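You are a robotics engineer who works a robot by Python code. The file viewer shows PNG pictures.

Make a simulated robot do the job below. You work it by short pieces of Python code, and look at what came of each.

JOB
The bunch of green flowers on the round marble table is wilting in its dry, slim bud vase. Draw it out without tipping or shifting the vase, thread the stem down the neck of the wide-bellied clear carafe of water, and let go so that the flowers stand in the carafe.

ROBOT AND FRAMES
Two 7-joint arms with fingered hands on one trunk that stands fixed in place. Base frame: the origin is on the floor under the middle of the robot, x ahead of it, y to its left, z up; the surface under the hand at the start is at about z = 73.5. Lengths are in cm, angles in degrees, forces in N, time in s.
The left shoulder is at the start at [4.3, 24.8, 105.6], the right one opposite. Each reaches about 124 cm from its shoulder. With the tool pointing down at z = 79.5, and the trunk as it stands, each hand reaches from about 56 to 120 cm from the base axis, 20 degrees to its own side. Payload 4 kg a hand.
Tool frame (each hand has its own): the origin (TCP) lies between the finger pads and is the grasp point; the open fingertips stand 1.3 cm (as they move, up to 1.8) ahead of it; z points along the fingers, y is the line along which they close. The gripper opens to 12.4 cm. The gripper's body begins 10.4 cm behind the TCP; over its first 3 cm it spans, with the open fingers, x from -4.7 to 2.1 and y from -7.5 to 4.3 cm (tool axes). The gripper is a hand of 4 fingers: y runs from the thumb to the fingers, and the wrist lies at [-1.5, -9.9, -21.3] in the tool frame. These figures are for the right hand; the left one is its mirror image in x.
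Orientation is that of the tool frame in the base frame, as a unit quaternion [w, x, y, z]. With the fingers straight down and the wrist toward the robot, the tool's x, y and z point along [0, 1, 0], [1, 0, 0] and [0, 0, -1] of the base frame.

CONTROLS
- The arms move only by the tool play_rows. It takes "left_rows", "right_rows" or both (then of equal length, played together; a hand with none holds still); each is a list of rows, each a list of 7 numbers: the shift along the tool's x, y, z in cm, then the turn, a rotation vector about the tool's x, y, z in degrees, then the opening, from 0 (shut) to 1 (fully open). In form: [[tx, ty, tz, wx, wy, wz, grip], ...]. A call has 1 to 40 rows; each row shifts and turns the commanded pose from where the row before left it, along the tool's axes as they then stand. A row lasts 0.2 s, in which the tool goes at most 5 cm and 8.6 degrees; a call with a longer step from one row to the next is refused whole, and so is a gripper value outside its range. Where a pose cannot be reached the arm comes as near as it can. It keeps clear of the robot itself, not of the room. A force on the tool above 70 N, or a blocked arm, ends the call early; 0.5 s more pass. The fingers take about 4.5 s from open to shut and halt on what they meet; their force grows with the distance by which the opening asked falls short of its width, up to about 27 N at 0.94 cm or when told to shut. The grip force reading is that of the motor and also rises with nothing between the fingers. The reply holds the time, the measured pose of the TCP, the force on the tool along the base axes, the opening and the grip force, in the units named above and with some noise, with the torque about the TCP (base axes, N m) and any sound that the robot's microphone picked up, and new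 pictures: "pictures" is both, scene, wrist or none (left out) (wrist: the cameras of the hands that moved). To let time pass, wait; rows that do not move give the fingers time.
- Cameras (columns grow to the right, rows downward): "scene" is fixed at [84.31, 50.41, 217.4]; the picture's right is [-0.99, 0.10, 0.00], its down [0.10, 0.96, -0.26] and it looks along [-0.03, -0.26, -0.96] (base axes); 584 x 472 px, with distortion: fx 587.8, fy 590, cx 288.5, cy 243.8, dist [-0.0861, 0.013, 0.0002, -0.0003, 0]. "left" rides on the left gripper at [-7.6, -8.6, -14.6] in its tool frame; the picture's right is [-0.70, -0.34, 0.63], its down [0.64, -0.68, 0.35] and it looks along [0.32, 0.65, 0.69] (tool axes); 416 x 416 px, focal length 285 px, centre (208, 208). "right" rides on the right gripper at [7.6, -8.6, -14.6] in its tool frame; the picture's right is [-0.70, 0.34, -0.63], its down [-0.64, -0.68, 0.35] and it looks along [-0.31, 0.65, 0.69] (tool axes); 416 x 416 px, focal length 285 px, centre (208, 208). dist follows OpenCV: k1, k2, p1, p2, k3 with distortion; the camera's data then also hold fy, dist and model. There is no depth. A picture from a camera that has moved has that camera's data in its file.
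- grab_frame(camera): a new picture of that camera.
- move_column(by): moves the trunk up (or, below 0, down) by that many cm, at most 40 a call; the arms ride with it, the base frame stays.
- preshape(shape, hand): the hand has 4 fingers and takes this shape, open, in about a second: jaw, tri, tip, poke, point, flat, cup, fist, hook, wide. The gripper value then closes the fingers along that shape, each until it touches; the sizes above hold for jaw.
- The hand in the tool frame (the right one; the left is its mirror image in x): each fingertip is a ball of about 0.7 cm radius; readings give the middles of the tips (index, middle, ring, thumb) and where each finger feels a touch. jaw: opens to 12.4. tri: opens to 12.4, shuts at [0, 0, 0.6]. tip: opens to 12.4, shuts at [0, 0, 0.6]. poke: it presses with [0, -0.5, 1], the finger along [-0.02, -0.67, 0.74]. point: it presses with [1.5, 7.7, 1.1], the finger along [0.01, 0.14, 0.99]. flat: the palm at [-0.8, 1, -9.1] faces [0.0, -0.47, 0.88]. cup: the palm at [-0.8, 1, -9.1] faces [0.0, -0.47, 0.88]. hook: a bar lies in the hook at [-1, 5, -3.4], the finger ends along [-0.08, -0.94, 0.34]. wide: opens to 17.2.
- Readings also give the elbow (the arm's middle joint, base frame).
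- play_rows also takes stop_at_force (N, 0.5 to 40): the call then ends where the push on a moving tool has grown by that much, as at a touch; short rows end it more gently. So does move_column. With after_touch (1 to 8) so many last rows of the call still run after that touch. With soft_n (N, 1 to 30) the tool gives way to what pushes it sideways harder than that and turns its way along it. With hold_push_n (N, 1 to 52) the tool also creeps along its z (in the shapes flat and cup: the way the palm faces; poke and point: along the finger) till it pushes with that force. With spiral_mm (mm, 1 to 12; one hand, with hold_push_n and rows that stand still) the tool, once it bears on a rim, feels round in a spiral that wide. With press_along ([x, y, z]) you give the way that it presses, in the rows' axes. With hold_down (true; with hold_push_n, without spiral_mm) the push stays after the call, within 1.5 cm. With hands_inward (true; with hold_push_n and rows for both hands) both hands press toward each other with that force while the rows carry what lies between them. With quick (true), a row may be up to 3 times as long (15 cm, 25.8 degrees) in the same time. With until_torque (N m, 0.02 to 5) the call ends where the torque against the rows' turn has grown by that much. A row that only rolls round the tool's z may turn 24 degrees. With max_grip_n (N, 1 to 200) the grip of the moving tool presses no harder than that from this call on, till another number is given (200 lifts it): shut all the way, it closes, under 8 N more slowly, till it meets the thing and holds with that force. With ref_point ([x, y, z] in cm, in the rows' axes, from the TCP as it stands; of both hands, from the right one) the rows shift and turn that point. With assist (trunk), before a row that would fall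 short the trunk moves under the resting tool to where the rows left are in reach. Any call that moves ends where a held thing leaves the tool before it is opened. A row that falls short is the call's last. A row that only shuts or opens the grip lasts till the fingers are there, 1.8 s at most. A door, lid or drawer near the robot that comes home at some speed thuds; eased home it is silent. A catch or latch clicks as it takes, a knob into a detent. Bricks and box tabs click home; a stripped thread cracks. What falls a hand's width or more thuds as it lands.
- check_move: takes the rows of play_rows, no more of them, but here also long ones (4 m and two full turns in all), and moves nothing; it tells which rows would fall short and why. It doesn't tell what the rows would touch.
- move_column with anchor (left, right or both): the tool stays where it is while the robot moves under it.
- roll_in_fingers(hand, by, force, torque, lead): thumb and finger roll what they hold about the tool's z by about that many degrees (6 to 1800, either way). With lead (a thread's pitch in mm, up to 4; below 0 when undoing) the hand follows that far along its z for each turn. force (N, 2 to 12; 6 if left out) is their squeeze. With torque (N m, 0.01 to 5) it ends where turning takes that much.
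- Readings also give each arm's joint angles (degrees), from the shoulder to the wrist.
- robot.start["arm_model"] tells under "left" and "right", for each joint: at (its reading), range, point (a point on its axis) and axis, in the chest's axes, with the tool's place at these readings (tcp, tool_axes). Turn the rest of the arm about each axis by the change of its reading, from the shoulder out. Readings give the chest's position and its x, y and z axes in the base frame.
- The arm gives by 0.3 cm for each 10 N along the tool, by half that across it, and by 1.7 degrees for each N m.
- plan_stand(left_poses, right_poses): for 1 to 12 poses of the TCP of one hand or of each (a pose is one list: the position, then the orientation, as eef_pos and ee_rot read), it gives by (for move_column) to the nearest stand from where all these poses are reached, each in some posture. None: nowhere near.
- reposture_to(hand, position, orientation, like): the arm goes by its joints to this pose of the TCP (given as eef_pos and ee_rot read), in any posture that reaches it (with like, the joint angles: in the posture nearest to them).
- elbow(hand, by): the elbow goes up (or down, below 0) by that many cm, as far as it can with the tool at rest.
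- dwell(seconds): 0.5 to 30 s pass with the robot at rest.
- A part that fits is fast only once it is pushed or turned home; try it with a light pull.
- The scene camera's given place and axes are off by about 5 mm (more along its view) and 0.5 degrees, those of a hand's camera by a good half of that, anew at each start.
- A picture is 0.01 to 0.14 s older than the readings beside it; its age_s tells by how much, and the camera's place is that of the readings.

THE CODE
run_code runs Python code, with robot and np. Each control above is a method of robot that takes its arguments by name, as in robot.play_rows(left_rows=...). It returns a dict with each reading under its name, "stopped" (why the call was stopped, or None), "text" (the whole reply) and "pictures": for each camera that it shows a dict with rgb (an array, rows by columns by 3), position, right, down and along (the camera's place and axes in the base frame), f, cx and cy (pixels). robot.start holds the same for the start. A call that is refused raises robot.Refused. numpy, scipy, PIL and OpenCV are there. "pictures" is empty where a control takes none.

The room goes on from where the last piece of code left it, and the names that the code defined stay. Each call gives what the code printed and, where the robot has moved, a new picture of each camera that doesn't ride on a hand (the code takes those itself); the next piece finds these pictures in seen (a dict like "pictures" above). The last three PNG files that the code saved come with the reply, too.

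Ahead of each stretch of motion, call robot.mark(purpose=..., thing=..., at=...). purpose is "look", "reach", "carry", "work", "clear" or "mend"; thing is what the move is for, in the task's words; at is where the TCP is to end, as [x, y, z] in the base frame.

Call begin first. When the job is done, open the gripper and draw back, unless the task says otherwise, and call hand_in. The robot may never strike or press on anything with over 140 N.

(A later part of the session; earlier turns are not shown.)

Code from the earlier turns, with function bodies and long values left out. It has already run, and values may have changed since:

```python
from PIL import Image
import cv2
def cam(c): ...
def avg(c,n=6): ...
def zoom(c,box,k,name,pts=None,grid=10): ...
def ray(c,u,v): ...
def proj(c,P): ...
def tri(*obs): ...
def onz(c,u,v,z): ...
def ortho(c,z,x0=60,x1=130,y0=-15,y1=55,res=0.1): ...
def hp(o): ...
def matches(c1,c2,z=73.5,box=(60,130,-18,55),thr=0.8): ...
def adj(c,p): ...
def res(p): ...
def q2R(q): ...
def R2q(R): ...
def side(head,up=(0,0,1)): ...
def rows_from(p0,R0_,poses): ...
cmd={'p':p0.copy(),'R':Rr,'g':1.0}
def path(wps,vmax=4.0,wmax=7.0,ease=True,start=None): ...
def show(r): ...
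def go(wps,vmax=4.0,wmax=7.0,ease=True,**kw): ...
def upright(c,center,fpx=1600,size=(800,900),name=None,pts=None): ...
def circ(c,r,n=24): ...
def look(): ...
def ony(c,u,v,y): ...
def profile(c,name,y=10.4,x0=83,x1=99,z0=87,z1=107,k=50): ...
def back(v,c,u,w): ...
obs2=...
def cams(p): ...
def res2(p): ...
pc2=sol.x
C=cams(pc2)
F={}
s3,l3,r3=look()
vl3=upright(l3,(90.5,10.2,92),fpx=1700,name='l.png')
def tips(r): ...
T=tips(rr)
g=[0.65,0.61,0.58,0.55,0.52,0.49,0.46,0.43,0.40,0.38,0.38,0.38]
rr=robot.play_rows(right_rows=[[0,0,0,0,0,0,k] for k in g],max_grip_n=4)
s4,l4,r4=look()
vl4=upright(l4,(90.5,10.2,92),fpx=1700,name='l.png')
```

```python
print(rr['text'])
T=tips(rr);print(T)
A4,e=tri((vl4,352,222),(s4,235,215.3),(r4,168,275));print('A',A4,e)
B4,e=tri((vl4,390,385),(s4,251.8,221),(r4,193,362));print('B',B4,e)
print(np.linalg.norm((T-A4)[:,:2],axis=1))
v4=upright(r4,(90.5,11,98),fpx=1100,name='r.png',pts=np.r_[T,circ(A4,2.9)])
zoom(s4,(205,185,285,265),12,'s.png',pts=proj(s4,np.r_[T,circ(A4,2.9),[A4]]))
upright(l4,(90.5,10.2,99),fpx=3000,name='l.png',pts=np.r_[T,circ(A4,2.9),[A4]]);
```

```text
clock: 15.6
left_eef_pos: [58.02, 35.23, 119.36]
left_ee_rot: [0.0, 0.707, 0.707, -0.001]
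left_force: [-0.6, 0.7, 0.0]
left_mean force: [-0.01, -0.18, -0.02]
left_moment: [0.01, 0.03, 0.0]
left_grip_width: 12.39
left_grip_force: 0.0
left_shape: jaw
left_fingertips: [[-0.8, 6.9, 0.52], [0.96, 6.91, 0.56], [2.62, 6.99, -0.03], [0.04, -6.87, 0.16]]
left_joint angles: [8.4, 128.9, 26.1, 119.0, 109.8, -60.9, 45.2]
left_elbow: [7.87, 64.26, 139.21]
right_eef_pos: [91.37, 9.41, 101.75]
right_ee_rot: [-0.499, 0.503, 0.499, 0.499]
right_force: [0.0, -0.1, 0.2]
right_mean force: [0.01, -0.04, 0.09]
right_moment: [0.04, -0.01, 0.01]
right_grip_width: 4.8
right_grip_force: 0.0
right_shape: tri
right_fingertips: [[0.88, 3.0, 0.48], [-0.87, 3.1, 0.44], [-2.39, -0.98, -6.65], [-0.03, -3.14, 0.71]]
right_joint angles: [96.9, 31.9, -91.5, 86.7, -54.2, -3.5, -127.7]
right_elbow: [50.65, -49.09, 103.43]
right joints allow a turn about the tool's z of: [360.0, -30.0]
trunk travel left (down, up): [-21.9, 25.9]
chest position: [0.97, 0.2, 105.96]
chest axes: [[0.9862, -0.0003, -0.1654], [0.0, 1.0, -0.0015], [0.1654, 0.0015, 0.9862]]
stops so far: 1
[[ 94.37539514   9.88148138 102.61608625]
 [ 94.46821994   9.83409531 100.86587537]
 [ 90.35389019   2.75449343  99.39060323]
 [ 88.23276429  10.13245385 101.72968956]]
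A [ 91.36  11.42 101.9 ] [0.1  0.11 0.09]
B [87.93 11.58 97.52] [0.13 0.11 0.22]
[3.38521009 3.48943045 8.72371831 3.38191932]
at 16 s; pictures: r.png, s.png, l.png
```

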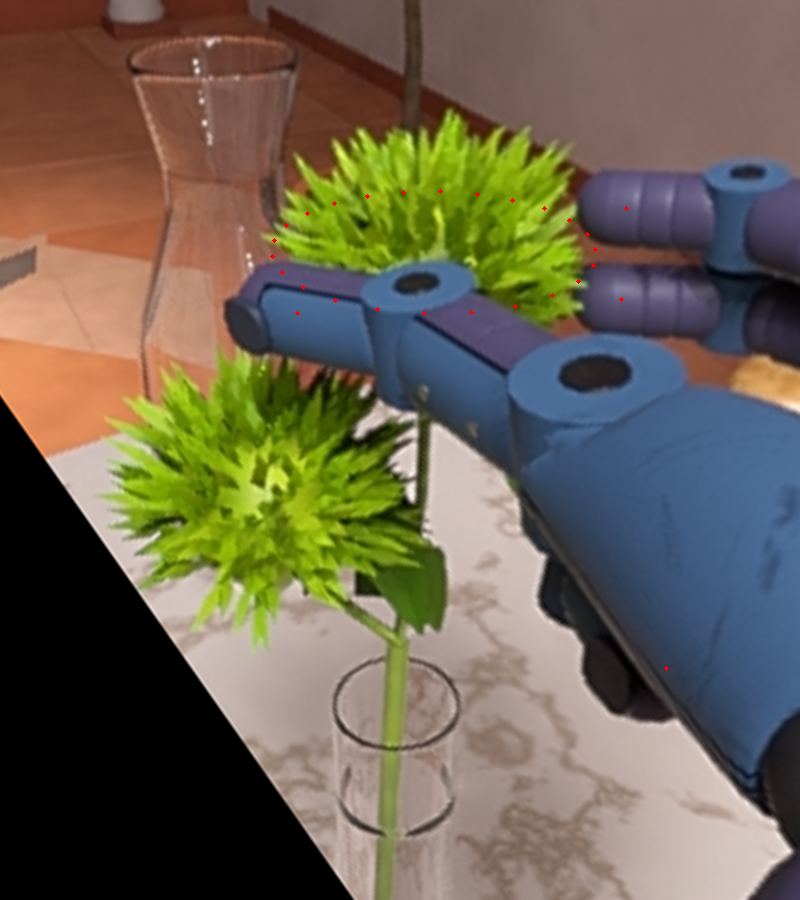

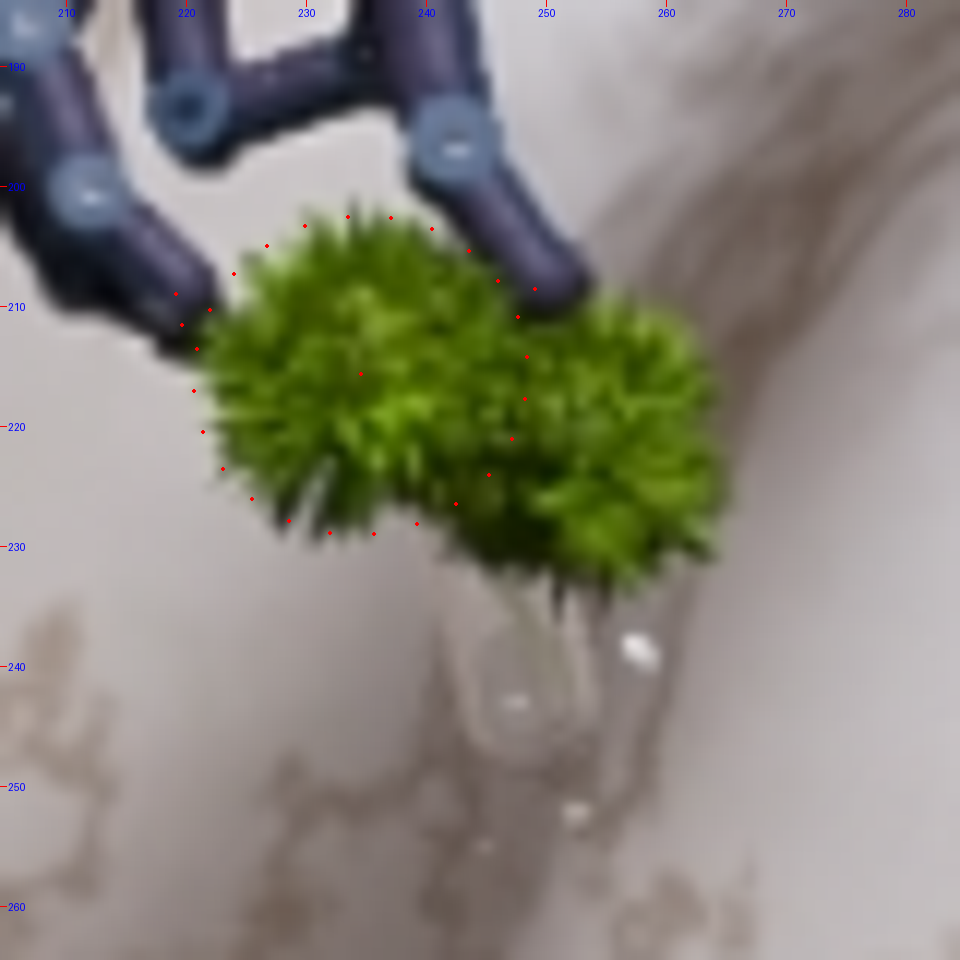

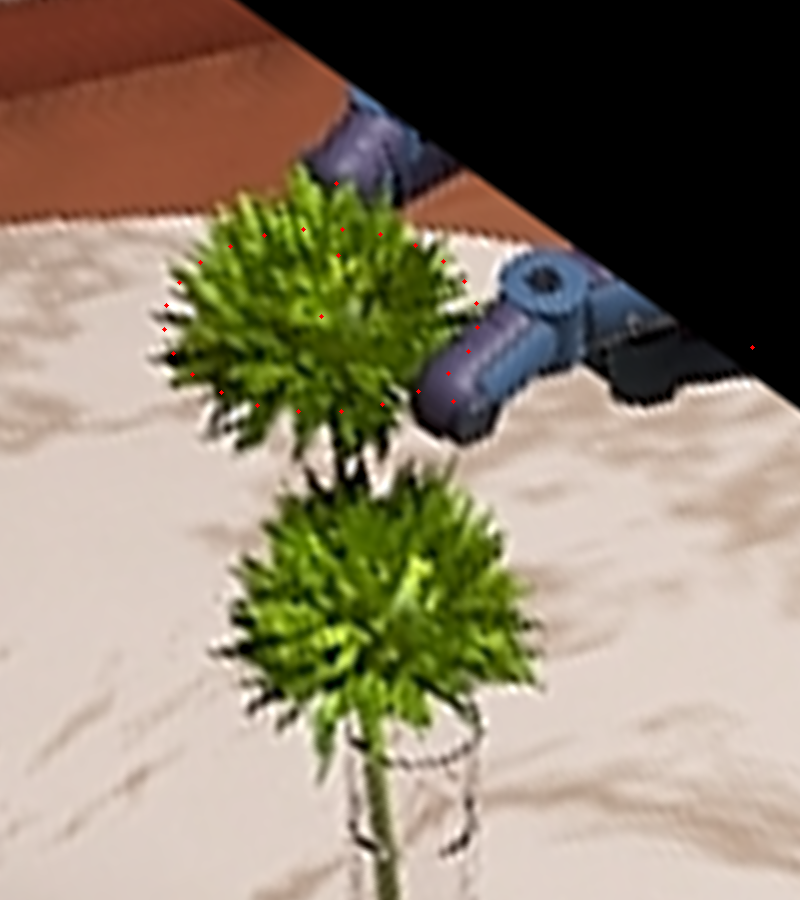

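```python
robot.mark(purpose='mend',thing='bunch of green flowers',at=[91.05,11.75,101.85])
poses=[((91.55,9.75,101.7),side(90),0.52),((91.4,10.3,101.75),side(90),0.57),((91.25,10.9,101.8),side(90),0.61),((91.1,11.45,101.85),side(90),0.61),((91.05,11.75,101.85),side(90),0.61)]
rr=robot.play_rows(right_rows=rows_from(cmd['p'],cmd['R'],poses));cmd.update(p=np.array(poses[-1][0]),g=poses[-1][2]);show(rr)
s5,l5,r5=look();T=tips(rr)
v5=upright(r5,(90.5,11,98),fpx=1100,name='r.png',pts=np.r_[T,circ(A4,2.9)])
zoom(s5,(205,185,285,265),12,'s.png',pts=proj(s5,np.r_[T,circ(A4,2.9),[A4]]))
vl5=upright(l5,(90.5,10.2,92),fpx=1700,name='l.png',pts=np.r_[T,circ(A4,2.9),[A4]]);
```

```text
stopped None
clock 17.5
right_eef_pos [90.95, 11.68, 102.04]
right_ee_rot [-0.499, 0.503, 0.499, 0.499]
right_force [-0.4, -0.3, -1.0]
right_moment [-0.03, 0.01, 0.05]
right_grip_width 7.52
right_grip_force 0.0
right_fingertips [[0.8, 4.42, 0.53], [-0.88, 4.4, 0.45], [-2.39, -0.98, -6.65], [0.07, -4.57, 0.5]]
right_joint angles [99.5, 30.1, -95.3, 86.8, -52.2, -6.3, -127.2]
right_elbow [51.31, -47.68, 105.35]
left_eef_pos [58.03, 35.23, 119.36]
right joints allow a turn about the tool's z of [360.0, -10.0]
stops so far 1
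at 18 s; pictures: scene, r.png, s.png, l.png
```

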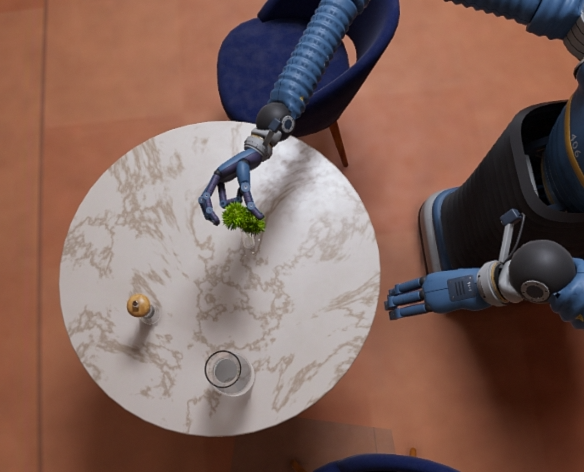

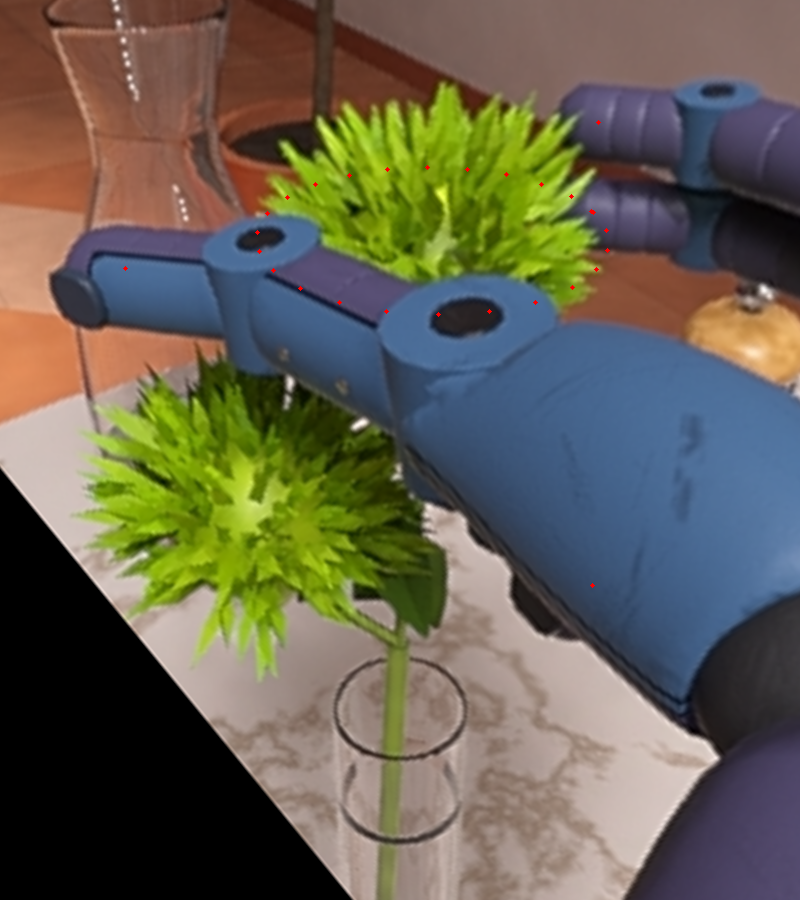

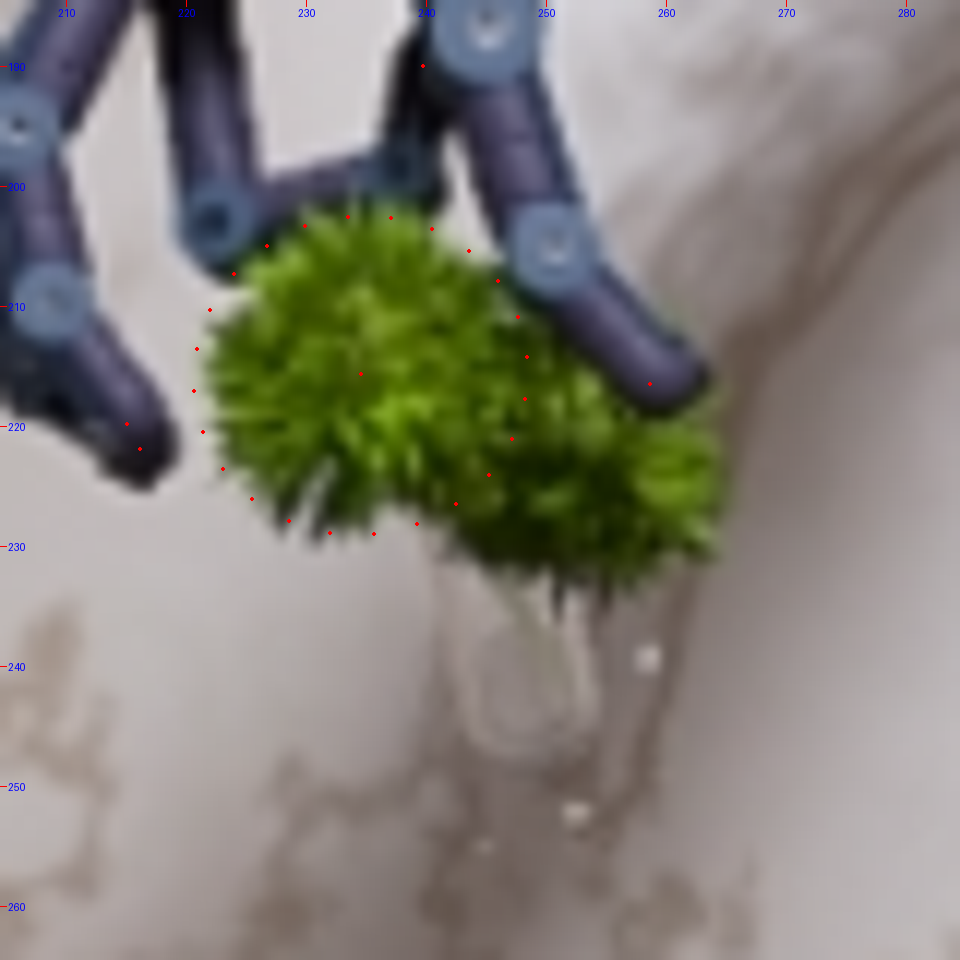

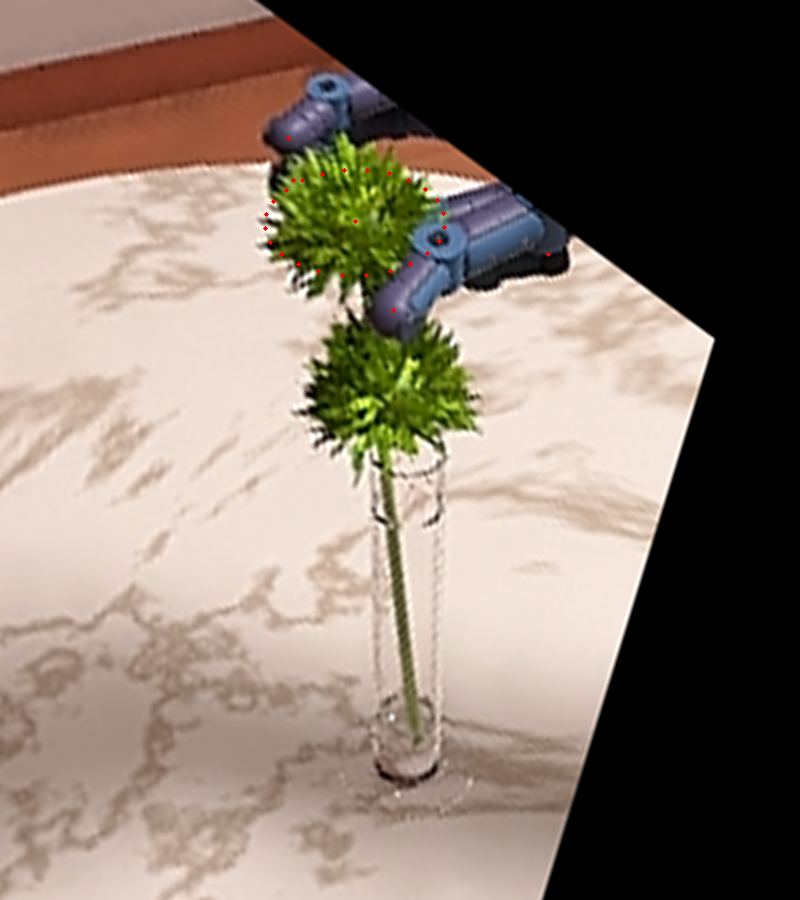

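```python
robot.mark(purpose='mend',thing='bunch of green flowers',at=[90.7,11.8,101.85])
P=(90.75,11.85,101.7)
poses=[(P,side(90),g) for g in (0.56,0.52,0.48,0.44,0.40,0.36,0.36,0.36)]
rr=robot.play_rows(right_rows=rows_from(cmd['p'],cmd['R'],poses),max_grip_n=4);cmd.update(p=np.array(P),g=poses[-1][2]);show(rr)
s6,l6,r6=look();T=tips(rr)
v6=upright(r6,(90.5,11,98),fpx=1100,name='r.png',pts=np.r_[T,circ(A4,2.9)])
zoom(s6,(205,185,285,265),12,'s.png',pts=proj(s6,np.r_[T,circ(A4,2.9),[A4]]))
vl6=upright(l6,(90.5,10.2,92),fpx=1700,name='l.png');
```

```text
stopped None
clock 20.0
right_eef_pos [90.65, 11.72, 101.74]
right_ee_rot [-0.499, 0.503, 0.499, 0.499]
right_force [0.4, -0.3, 0.2]
right_moment [0.0, -0.05, -0.02]
right_grip_width 5.16
right_grip_force 3.8
right_fingertips [[0.86, 3.4, 0.52], [-0.89, 3.74, 0.5], [-2.39, -0.76, -7.6], [-0.01, -3.21, 0.64]]
right_joint angles [99.9, 30.2, -96.0, 87.3, -51.8, -7.0, -127.3]
right_elbow [51.38, -47.6, 105.51]
left_eef_pos [58.03, 35.23, 119.36]
left_mean force [-0.03, -0.01, -0.04]
right_mean force [0.05, 0.02, 0.13]
right_touch [[0.63, 2.91, 0.26], [-0.76, 3.23, 0.37], None, [0.12, -1.16, -1.3]]
right joints allow a turn about the tool's z of [360.0, -10.0]
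stops so far 1
at 20 s; pictures: scene, r.png, s.png, l.png
```

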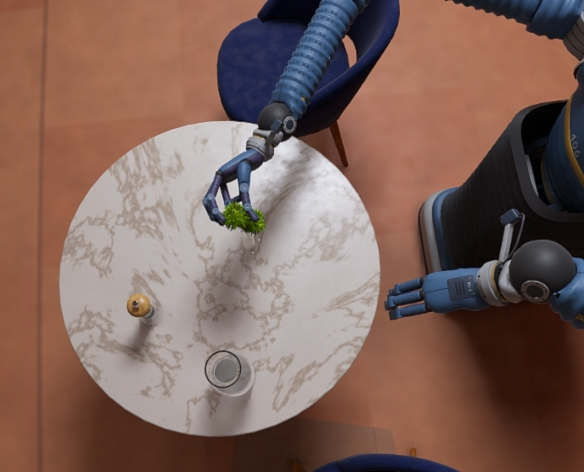

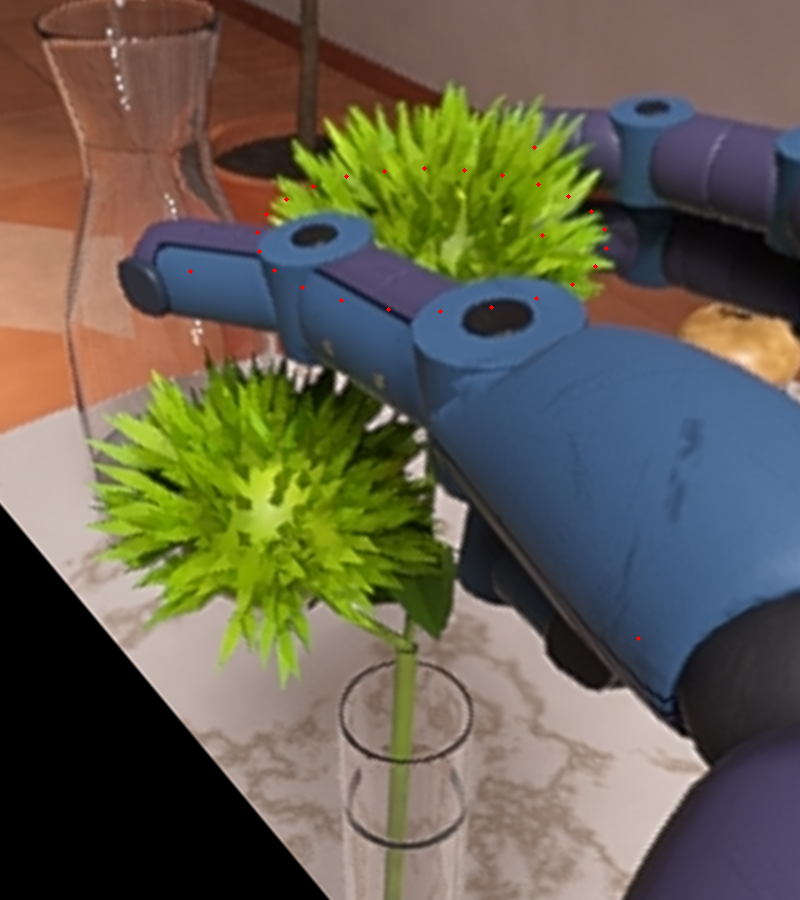

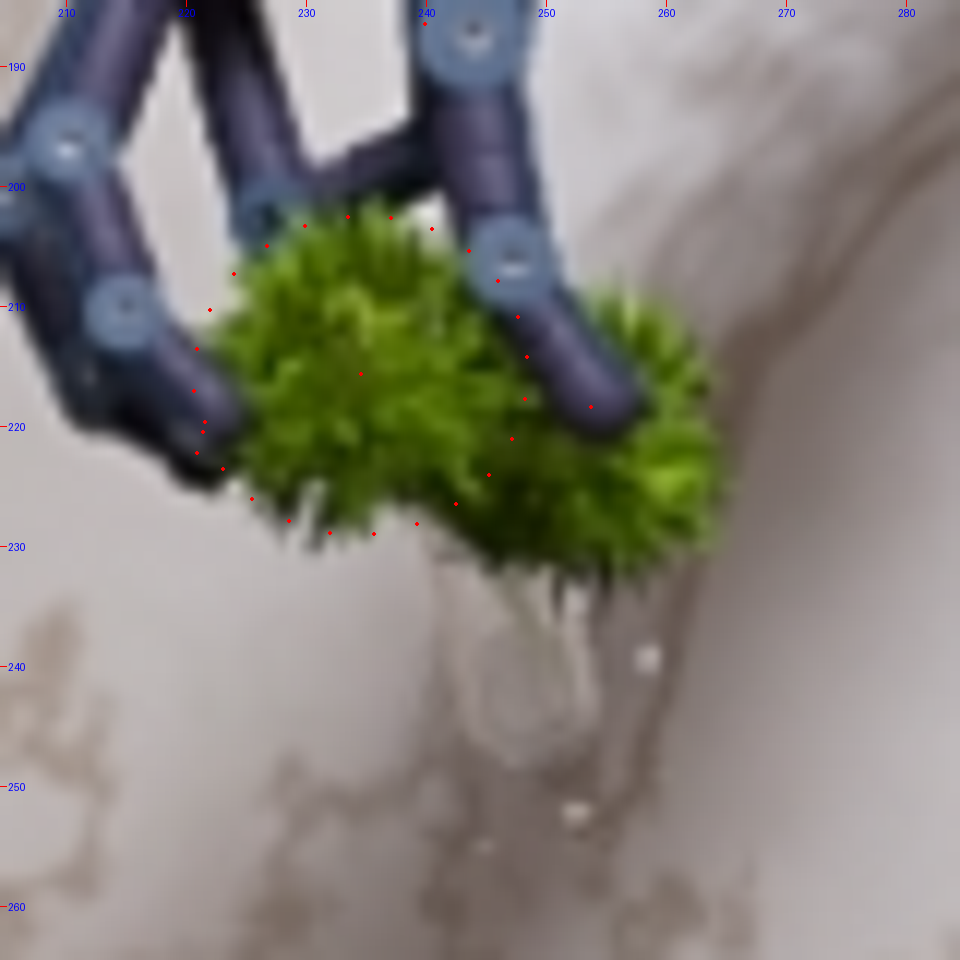

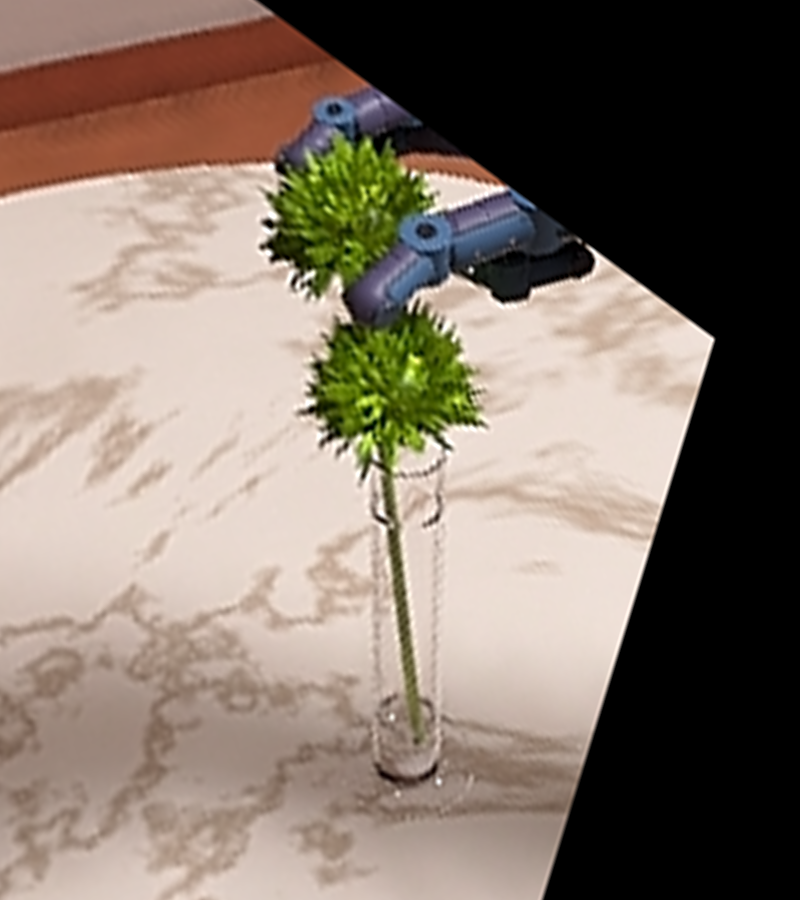

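```python
def line(*views):
    N=[];D=[]
    for c,a,b in views:
        o,d1=ray(c,*a);_,d2=ray(c,*b);n=np.cross(d1,d2);n/=np.linalg.norm(n);N.append(n);D.append(n@o)
    N=np.array(N);D=np.array(D)
    return lambda z: np.r_[np.linalg.lstsq(N[:,:2],D-N[:,2]*z,rcond=None)[0],z].round(2)
ln=line((vl6,(388,475),(419,740)),(v6,(405,660),(395,895)))
print(ln(92.5),ln(84),ln(76.2))
G=cmd['p'].copy();gg=cmd['g'];grasp_read=rr
robot.mark(purpose='carry',thing='bunch of green flowers, out of the bud vase',at=list(map(float,G+[0.88,0,19])))
rr=go([(G+[0.3,-0.15,4],side(90),gg)],vmax=1.2)
s7,l7,r7=look()
v7=upright(r7,(90.5,11,98),fpx=1100,name='r.png')
vl7=upright(l7,(90.5,10.2,92),fpx=1700,name='l.png');
```

```text
[90.49 10.81 92.5 ] [89.88 10.31 84.  ] [89.32  9.84 76.2 ]
6 rows
stopped None
clock 21.6
right_eef_pos [90.95, 11.65, 105.9]
right_ee_rot [-0.499, 0.503, 0.499, 0.499]
right_force [-0.6, 0.4, -0.9]
right_moment [0.0, 0.04, 0.03]
right_grip_width 5.01
right_grip_force 3.8
right_fingertips [[0.88, 3.08, 0.61], [-0.86, 3.52, 0.53], [-2.39, -0.76, -7.6], [-0.04, -3.12, 0.67]]
right_joint angles [104.3, 30.0, -97.9, 87.0, -49.4, -6.3, -125.9]
right_elbow [51.01, -47.62, 109.02]
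left_eef_pos [58.02, 35.22, 119.37]
right_touch [None, [-0.89, 3.06, 0.26], None, [-0.02, -1.22, -1.39]]
right joints allow a turn about the tool's z of [360.0, -10.0]
stops so far 1
at 22 s; pictures: scene, r.png, l.png
```

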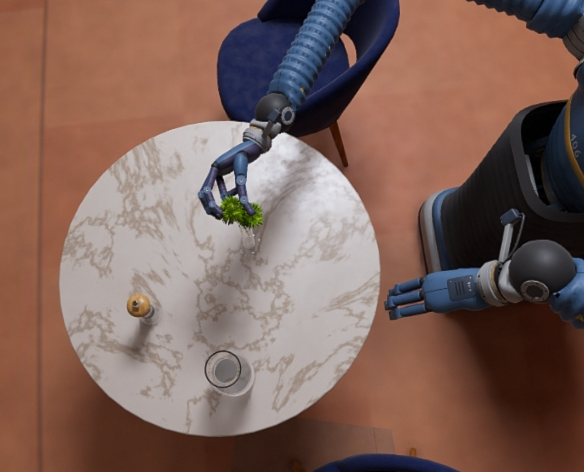

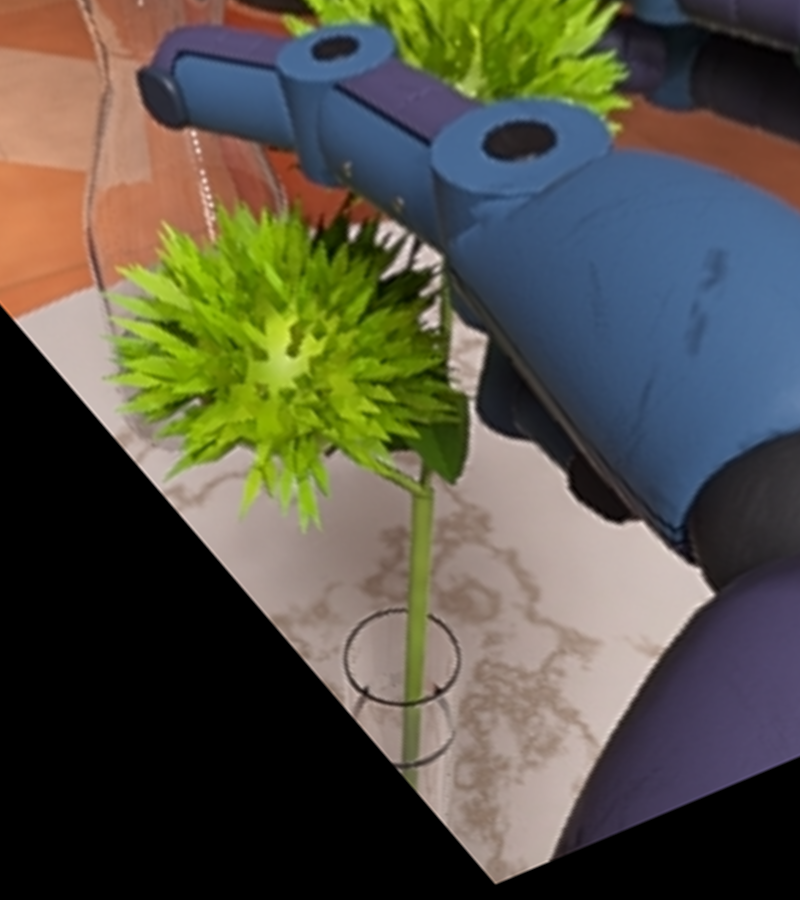

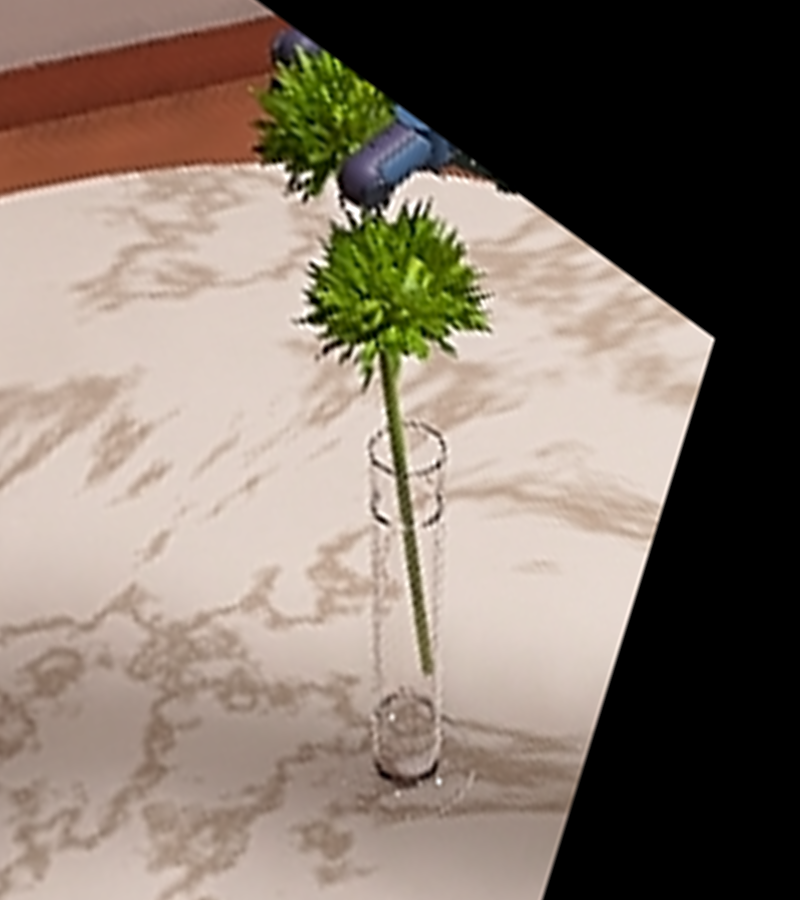

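```python
ln=line((vl7,(388,360),(429,670)),(v7,(423,500),(410,775)))
print(ln(96.6),ln(92.5),ln(84),ln(80.3),proj(vl7,ln(80.3)))
a=np.concatenate([r6['rgb'][150:416,80:400],r7['rgb'][150:416,80:400]],1)
Image.fromarray(a).resize((1600,665),Image.LANCZOS).save('r.png')
zoom(s7,(195,175,285,265),10,'s.png',pts=proj(s7,tips(rr)))
r=robot.grab_frame(camera='right');print({k:v for k,v in r.items() if k!='pictures'})
print(np.abs(r['pictures']['right']['rgb'].astype(int)-r7['rgb']).mean())
```

```text
[90.81 10.57 96.6 ] [90.51 10.25 92.5 ] [89.9   9.59 84.  ] [89.64  9.31 80.3 ] [[428.38487412 666.26872353]]
{'stopped': None, 'text': 'taken', 'taken': ''}
10.305207562869823
at 22 s; pictures: r.png, s.png
```

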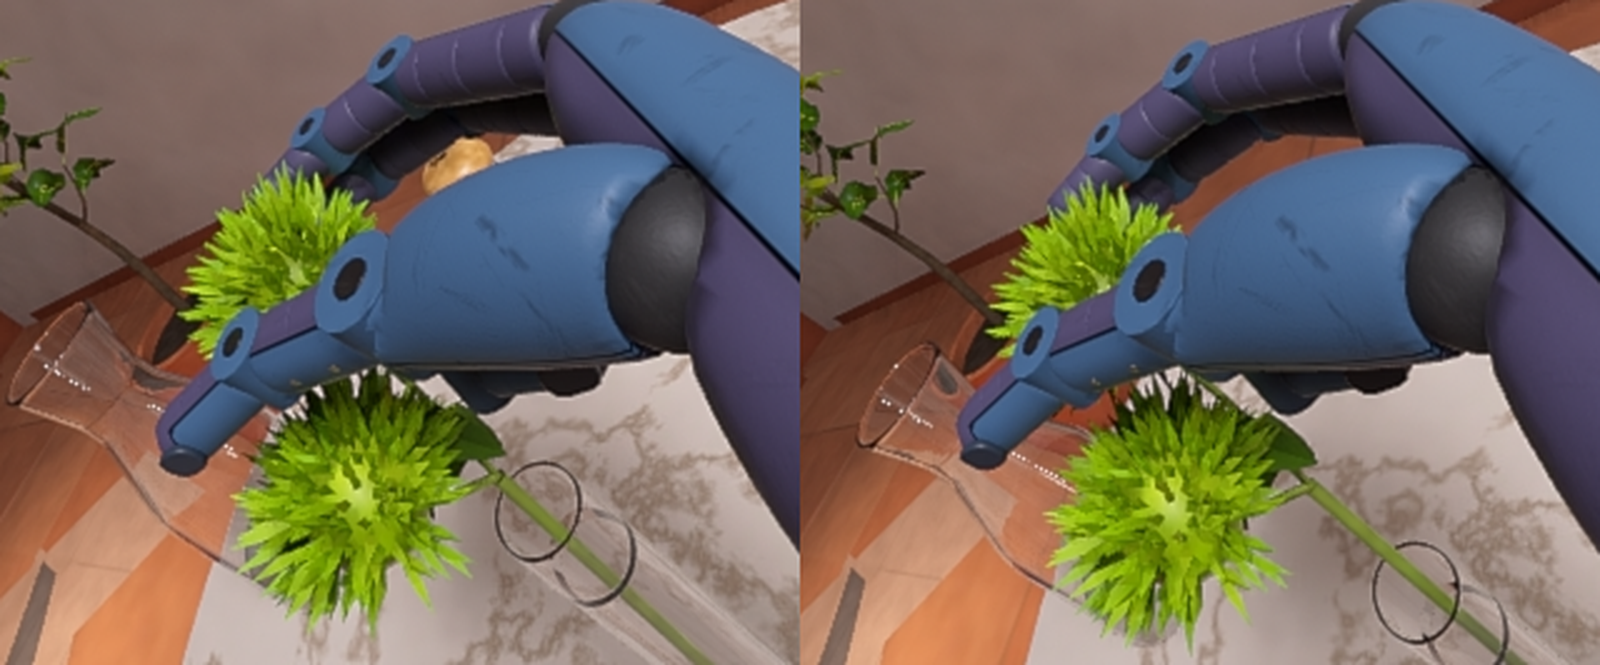

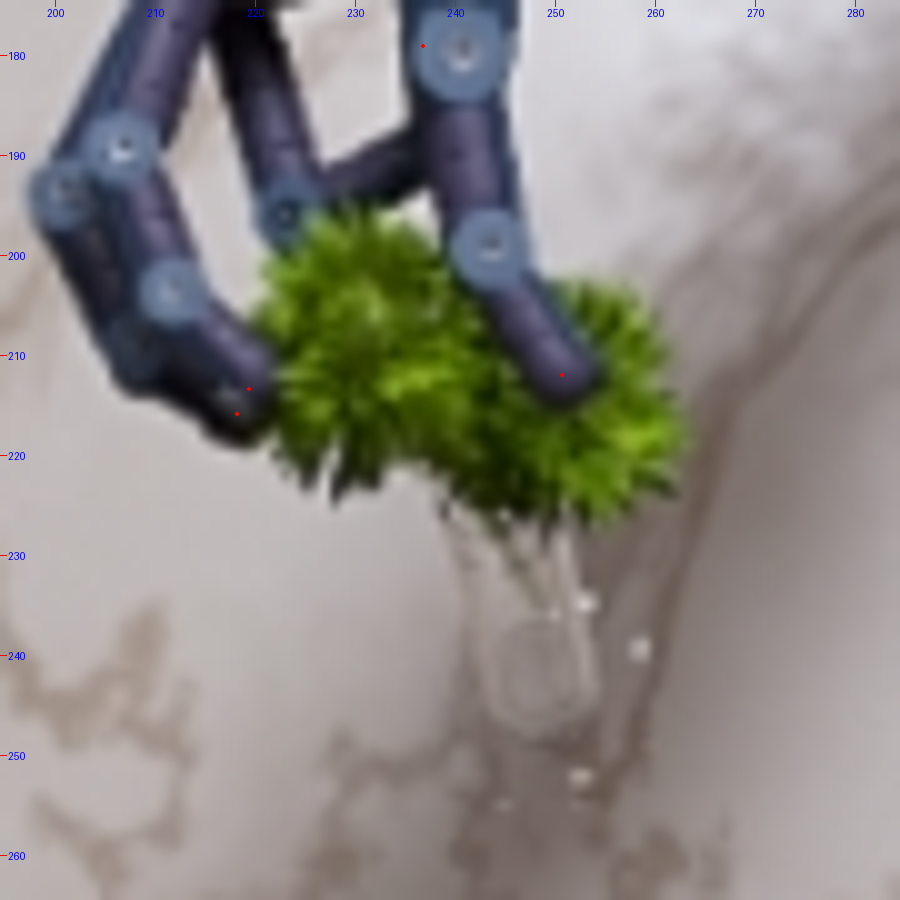

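```python
def flow(c1,c2,pts=((224,352),(196,250),(262,330)),h=14,s=12):
    a=cv2.cvtColor(c1['rgb'],cv2.COLOR_RGB2GRAY).astype(np.float32);b=cv2.cvtColor(c2['rgb'],cv2.COLOR_RGB2GRAY).astype(np.float32);o=[]
    for x,y in pts:
        r=cv2.matchTemplate(b[y-h-s:y+h+s,x-h-s:x+h+s],a[y-h:y+h,x-h:x+h],cv2.TM_CCOEFF_NORMED);_,mx,_,(i,j)=cv2.minMaxLoc(r)
        di=dj=0
        if 0<i<2*s and 0<j<2*s:
            di=(r[j,i-1]-r[j,i+1])/(2*(r[j,i-1]-2*r[j,i]+r[j,i+1]));dj=(r[j-1,i]-r[j+1,i])/(2*(r[j-1,i]-2*r[j,i]+r[j+1,i]))
        o.append([i+di-s,j+dj-s,mx])
    return np.round(o,2).tolist()
print(flow(r6,r7))
rr=robot.dwell(seconds=1.0);show(rr)
s8,l8,r8=look();print(flow(r7,r8))
vl8=upright(l8,(90.5,10.2,92),fpx=1700,name='l.png');
```

```text
[[5.29, 5.15, 0.92], [2.8, 5.78, 0.72], [4.96, 4.14, 0.93]]
stopped None
clock 22.6
right_eef_pos [90.95, 11.67, 105.86]
right_ee_rot [-0.499, 0.503, 0.499, 0.499]
right_force [-0.9, -0.4, -0.2]
right_moment [-0.01, -0.03, 0.01]
right_grip_width 5.01
right_grip_force 3.8
right_fingertips [[0.88, 3.08, 0.61], [-0.86, 3.52, 0.53], [-2.39, -0.76, -7.6], [-0.04, -3.12, 0.67]]
right_joint angles [104.2, 30.0, -97.9, 87.0, -49.4, -6.3, -125.9]
right_elbow [51.01, -47.62, 109.02]
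left_eef_pos [58.03, 35.23, 119.36]
left_mean force [0.02, 0.17, 0.23]
right_mean force [0.01, -0.01, -0.01]
right_touch [None, [-0.89, 2.97, 0.35], None, [-0.02, -1.19, -1.42]]
stops so far 1
[[-0.01, 0.01, 1.0], [-0.02, -0.0, 1.0], [0.01, 0.05, 1.0]]
at 23 s; pictures: scene, l.png
```

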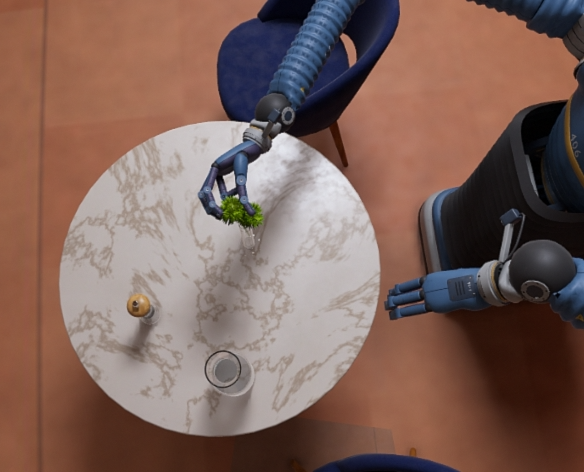

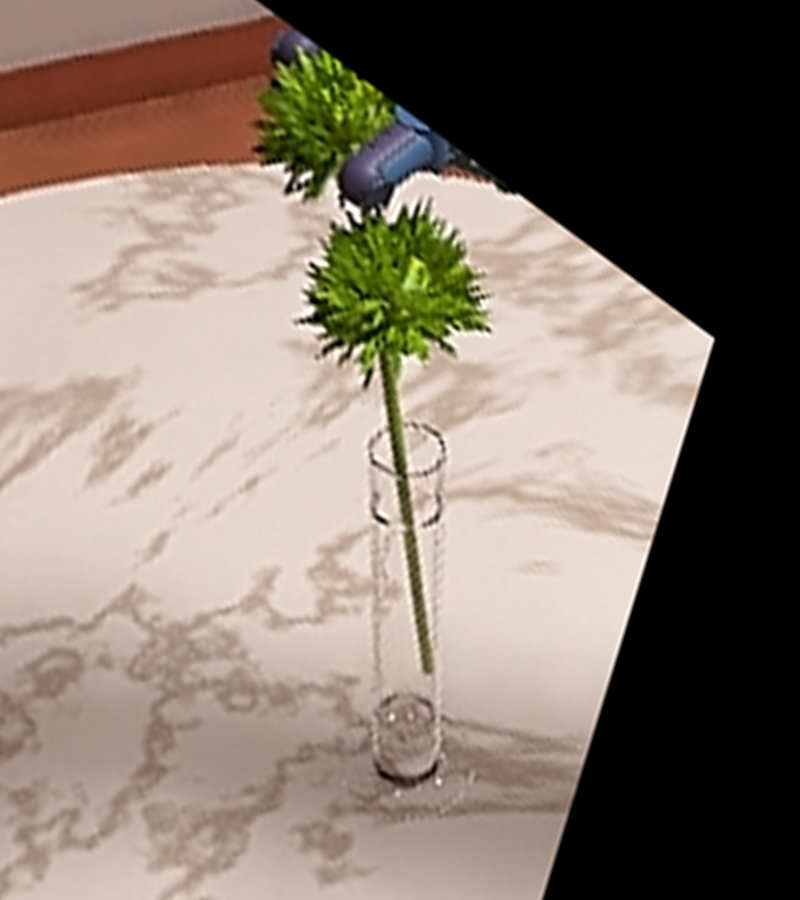

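```python
H=cmd['p'].copy()
robot.mark(purpose='carry',thing='bunch of green flowers, out of the bud vase',at=list(map(float,H+[0.4,0.8,16.5])))
rr=go([(H+[0.17,0.42,4],side(90),gg),(H+[0.4,0.75,12],side(90),gg),(H+[0.4,0.8,16.5],side(90),gg)],vmax=1.4)
s9,l9,r9=look();print(flow(r8,r9))
v9=upright(r9,(90.5,11,106),fpx=1100,name='r.png')
vl9=upright(l9,(90.5,10.2,92),fpx=1700,name='l.png');
```

```text
13 rows
stopped None
clock 25.6
right_eef_pos [91.3, 12.45, 122.36]
right_ee_rot [-0.499, 0.503, 0.499, 0.499]
right_force [0.2, -0.7, 0.3]
right_moment [0.02, 0.01, -0.05]
right_grip_width 5.01
right_grip_force 4.0
right_fingertips [[0.88, 3.08, 0.61], [-0.86, 3.52, 0.53], [-2.39, -0.76, -7.6], [-0.04, -3.12, 0.67]]
right_joint angles [119.6, 27.4, -103.2, 83.2, -42.6, -1.4, -119.3]
right_elbow [49.4, -45.66, 121.31]
left_eef_pos [58.03, 35.22, 119.36]
right_touch [None, [-0.84, 2.97, 0.29], None, [-0.01, -1.2, -1.37]]
right joints allow a turn about the tool's z of [360.0, -40.0]
stops so far 1
[[-0.02, 0.01, 0.99], [-0.02, -0.01, 0.99], [-0.01, -0.02, 0.94]]
at 26 s; pictures: scene, r.png, l.png
```

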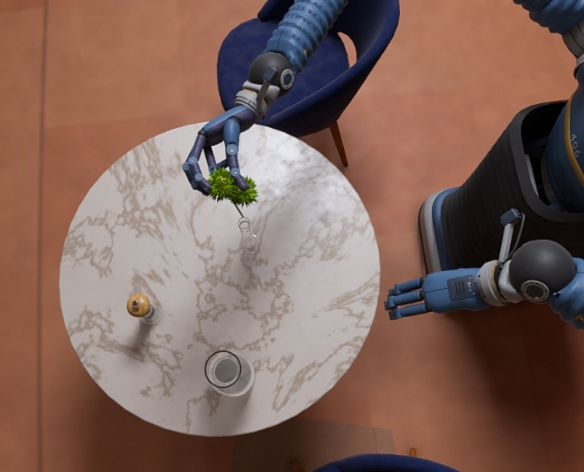

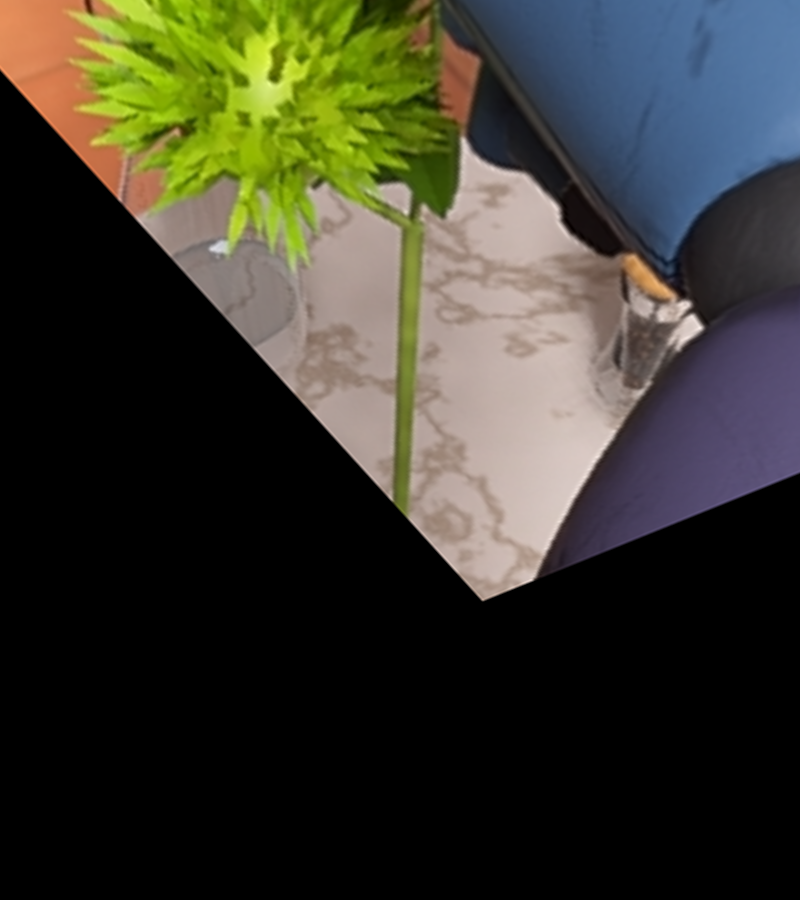

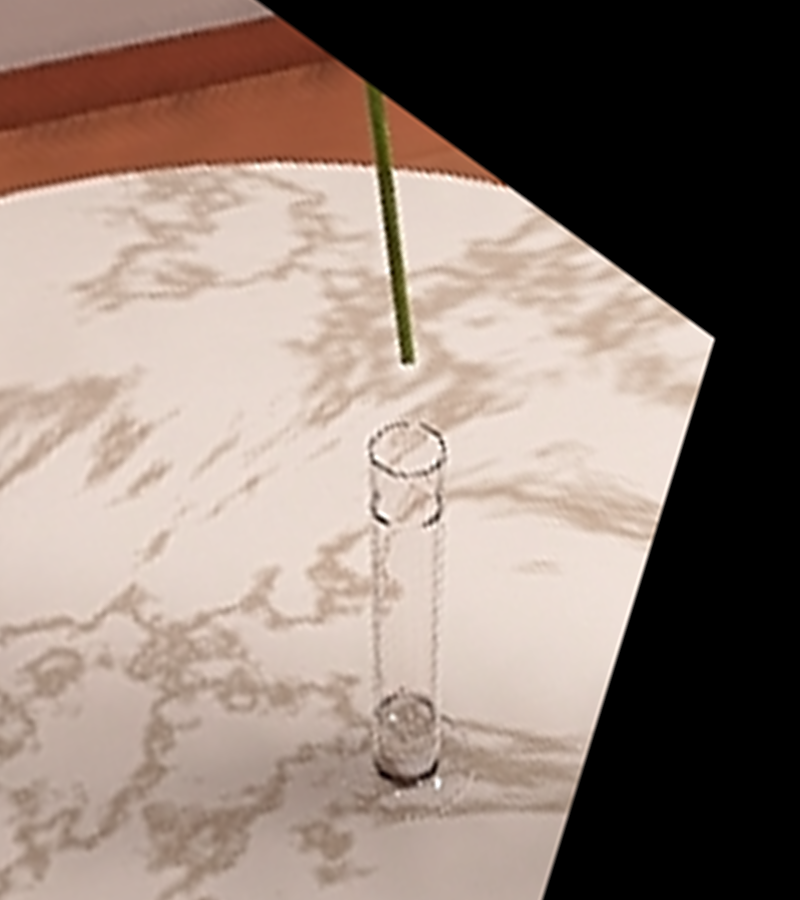

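```python
zoom(s9,(195,155,285,265),9,'s.png')
ln=line((vl9,(374,90),(407,360)),(v9,(412,230),(401,505)))
zs=np.arange(94,99,0.05);E=min((ln(z) for z in zs),key=lambda P:np.linalg.norm(proj(vl9,P)[0]-[407,362]))
print('end',E,proj(s9,E),ln(E[2]+17),ln(E[2]+21))
B9,e=tri((s9,245,191.5),(v9,262,105));print('B',B9,e)
pm=np.array(rr['right_eef_pos']);Rm=q2R(rr['right_ee_rot'])
Et,Ft,St,Bt=[Rm.inv().apply(P-pm) for P in (E,ln(E[2]+17),ln(E[2]+21),B9)]
print(Et,Ft,St,Bt)
CC=np.array([96.6,42.05,98.5])
for h in (90,75,60):
    Rh=side(h)
    P1=CC+[0,0,3]-Rh.apply(Et)
    mid=Bt+0.2*(St-Bt);P2=CC-Rh.apply(mid);P2[2]=75.5-Et[0]
    P3=P2+Rh.apply([3,-2,-12])
    print(h,P1.round(2),P2.round(2),robot.check_move(right_rows=rows_from(cmd['p'],cmd['R'],[(P1,Rh,gg),(P2,Rh,gg),(P3,Rh,1)]))['text'])
```

```text
end [89.87 10.2  96.65] [[243.07899513 217.23275401]] [ 91.1   11.5  113.65] [ 91.38  11.81 117.65]
B [ 88.28  12.1  117.13] [0.12 0.12]
[-25.72430191  -1.31832614  -2.15262805] [-8.71445459 -0.16141934 -0.91587393] [-4.71215885  0.1013659  -0.62079295] [-5.24341752 -2.99767099 -0.34108851]
90 [ 97.92  44.2  127.22] [ 98.98  42.45 101.22] every row is in reach
right fingertips at the last pose, as now bent (base frame): [[99.9, 30.8, 105.1], [100.4, 30.8, 103.3], [96.1, 22.7, 101.8], [93.8, 31.0, 104.2]]
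75 [ 98.43  43.79 127.22] [ 99.    41.82 101.22] every row is in reach
right fingertips at the last pose, as now bent (base frame): [[96.9, 30.3, 105.1], [97.4, 30.2, 103.3], [91.1, 23.5, 101.8], [91.1, 32.1, 104.2]]
60 [ 98.82  43.26 127.22] [ 98.86  41.2  101.22] every row is in reach
right fingertips at the last pose, as now bent (base frame): [[93.9, 30.6, 105.1], [94.3, 30.4, 103.3], [86.5, 25.5, 101.8], [88.7, 33.8, 104.2]]
at 26 s; pictures: scene, s.png
```

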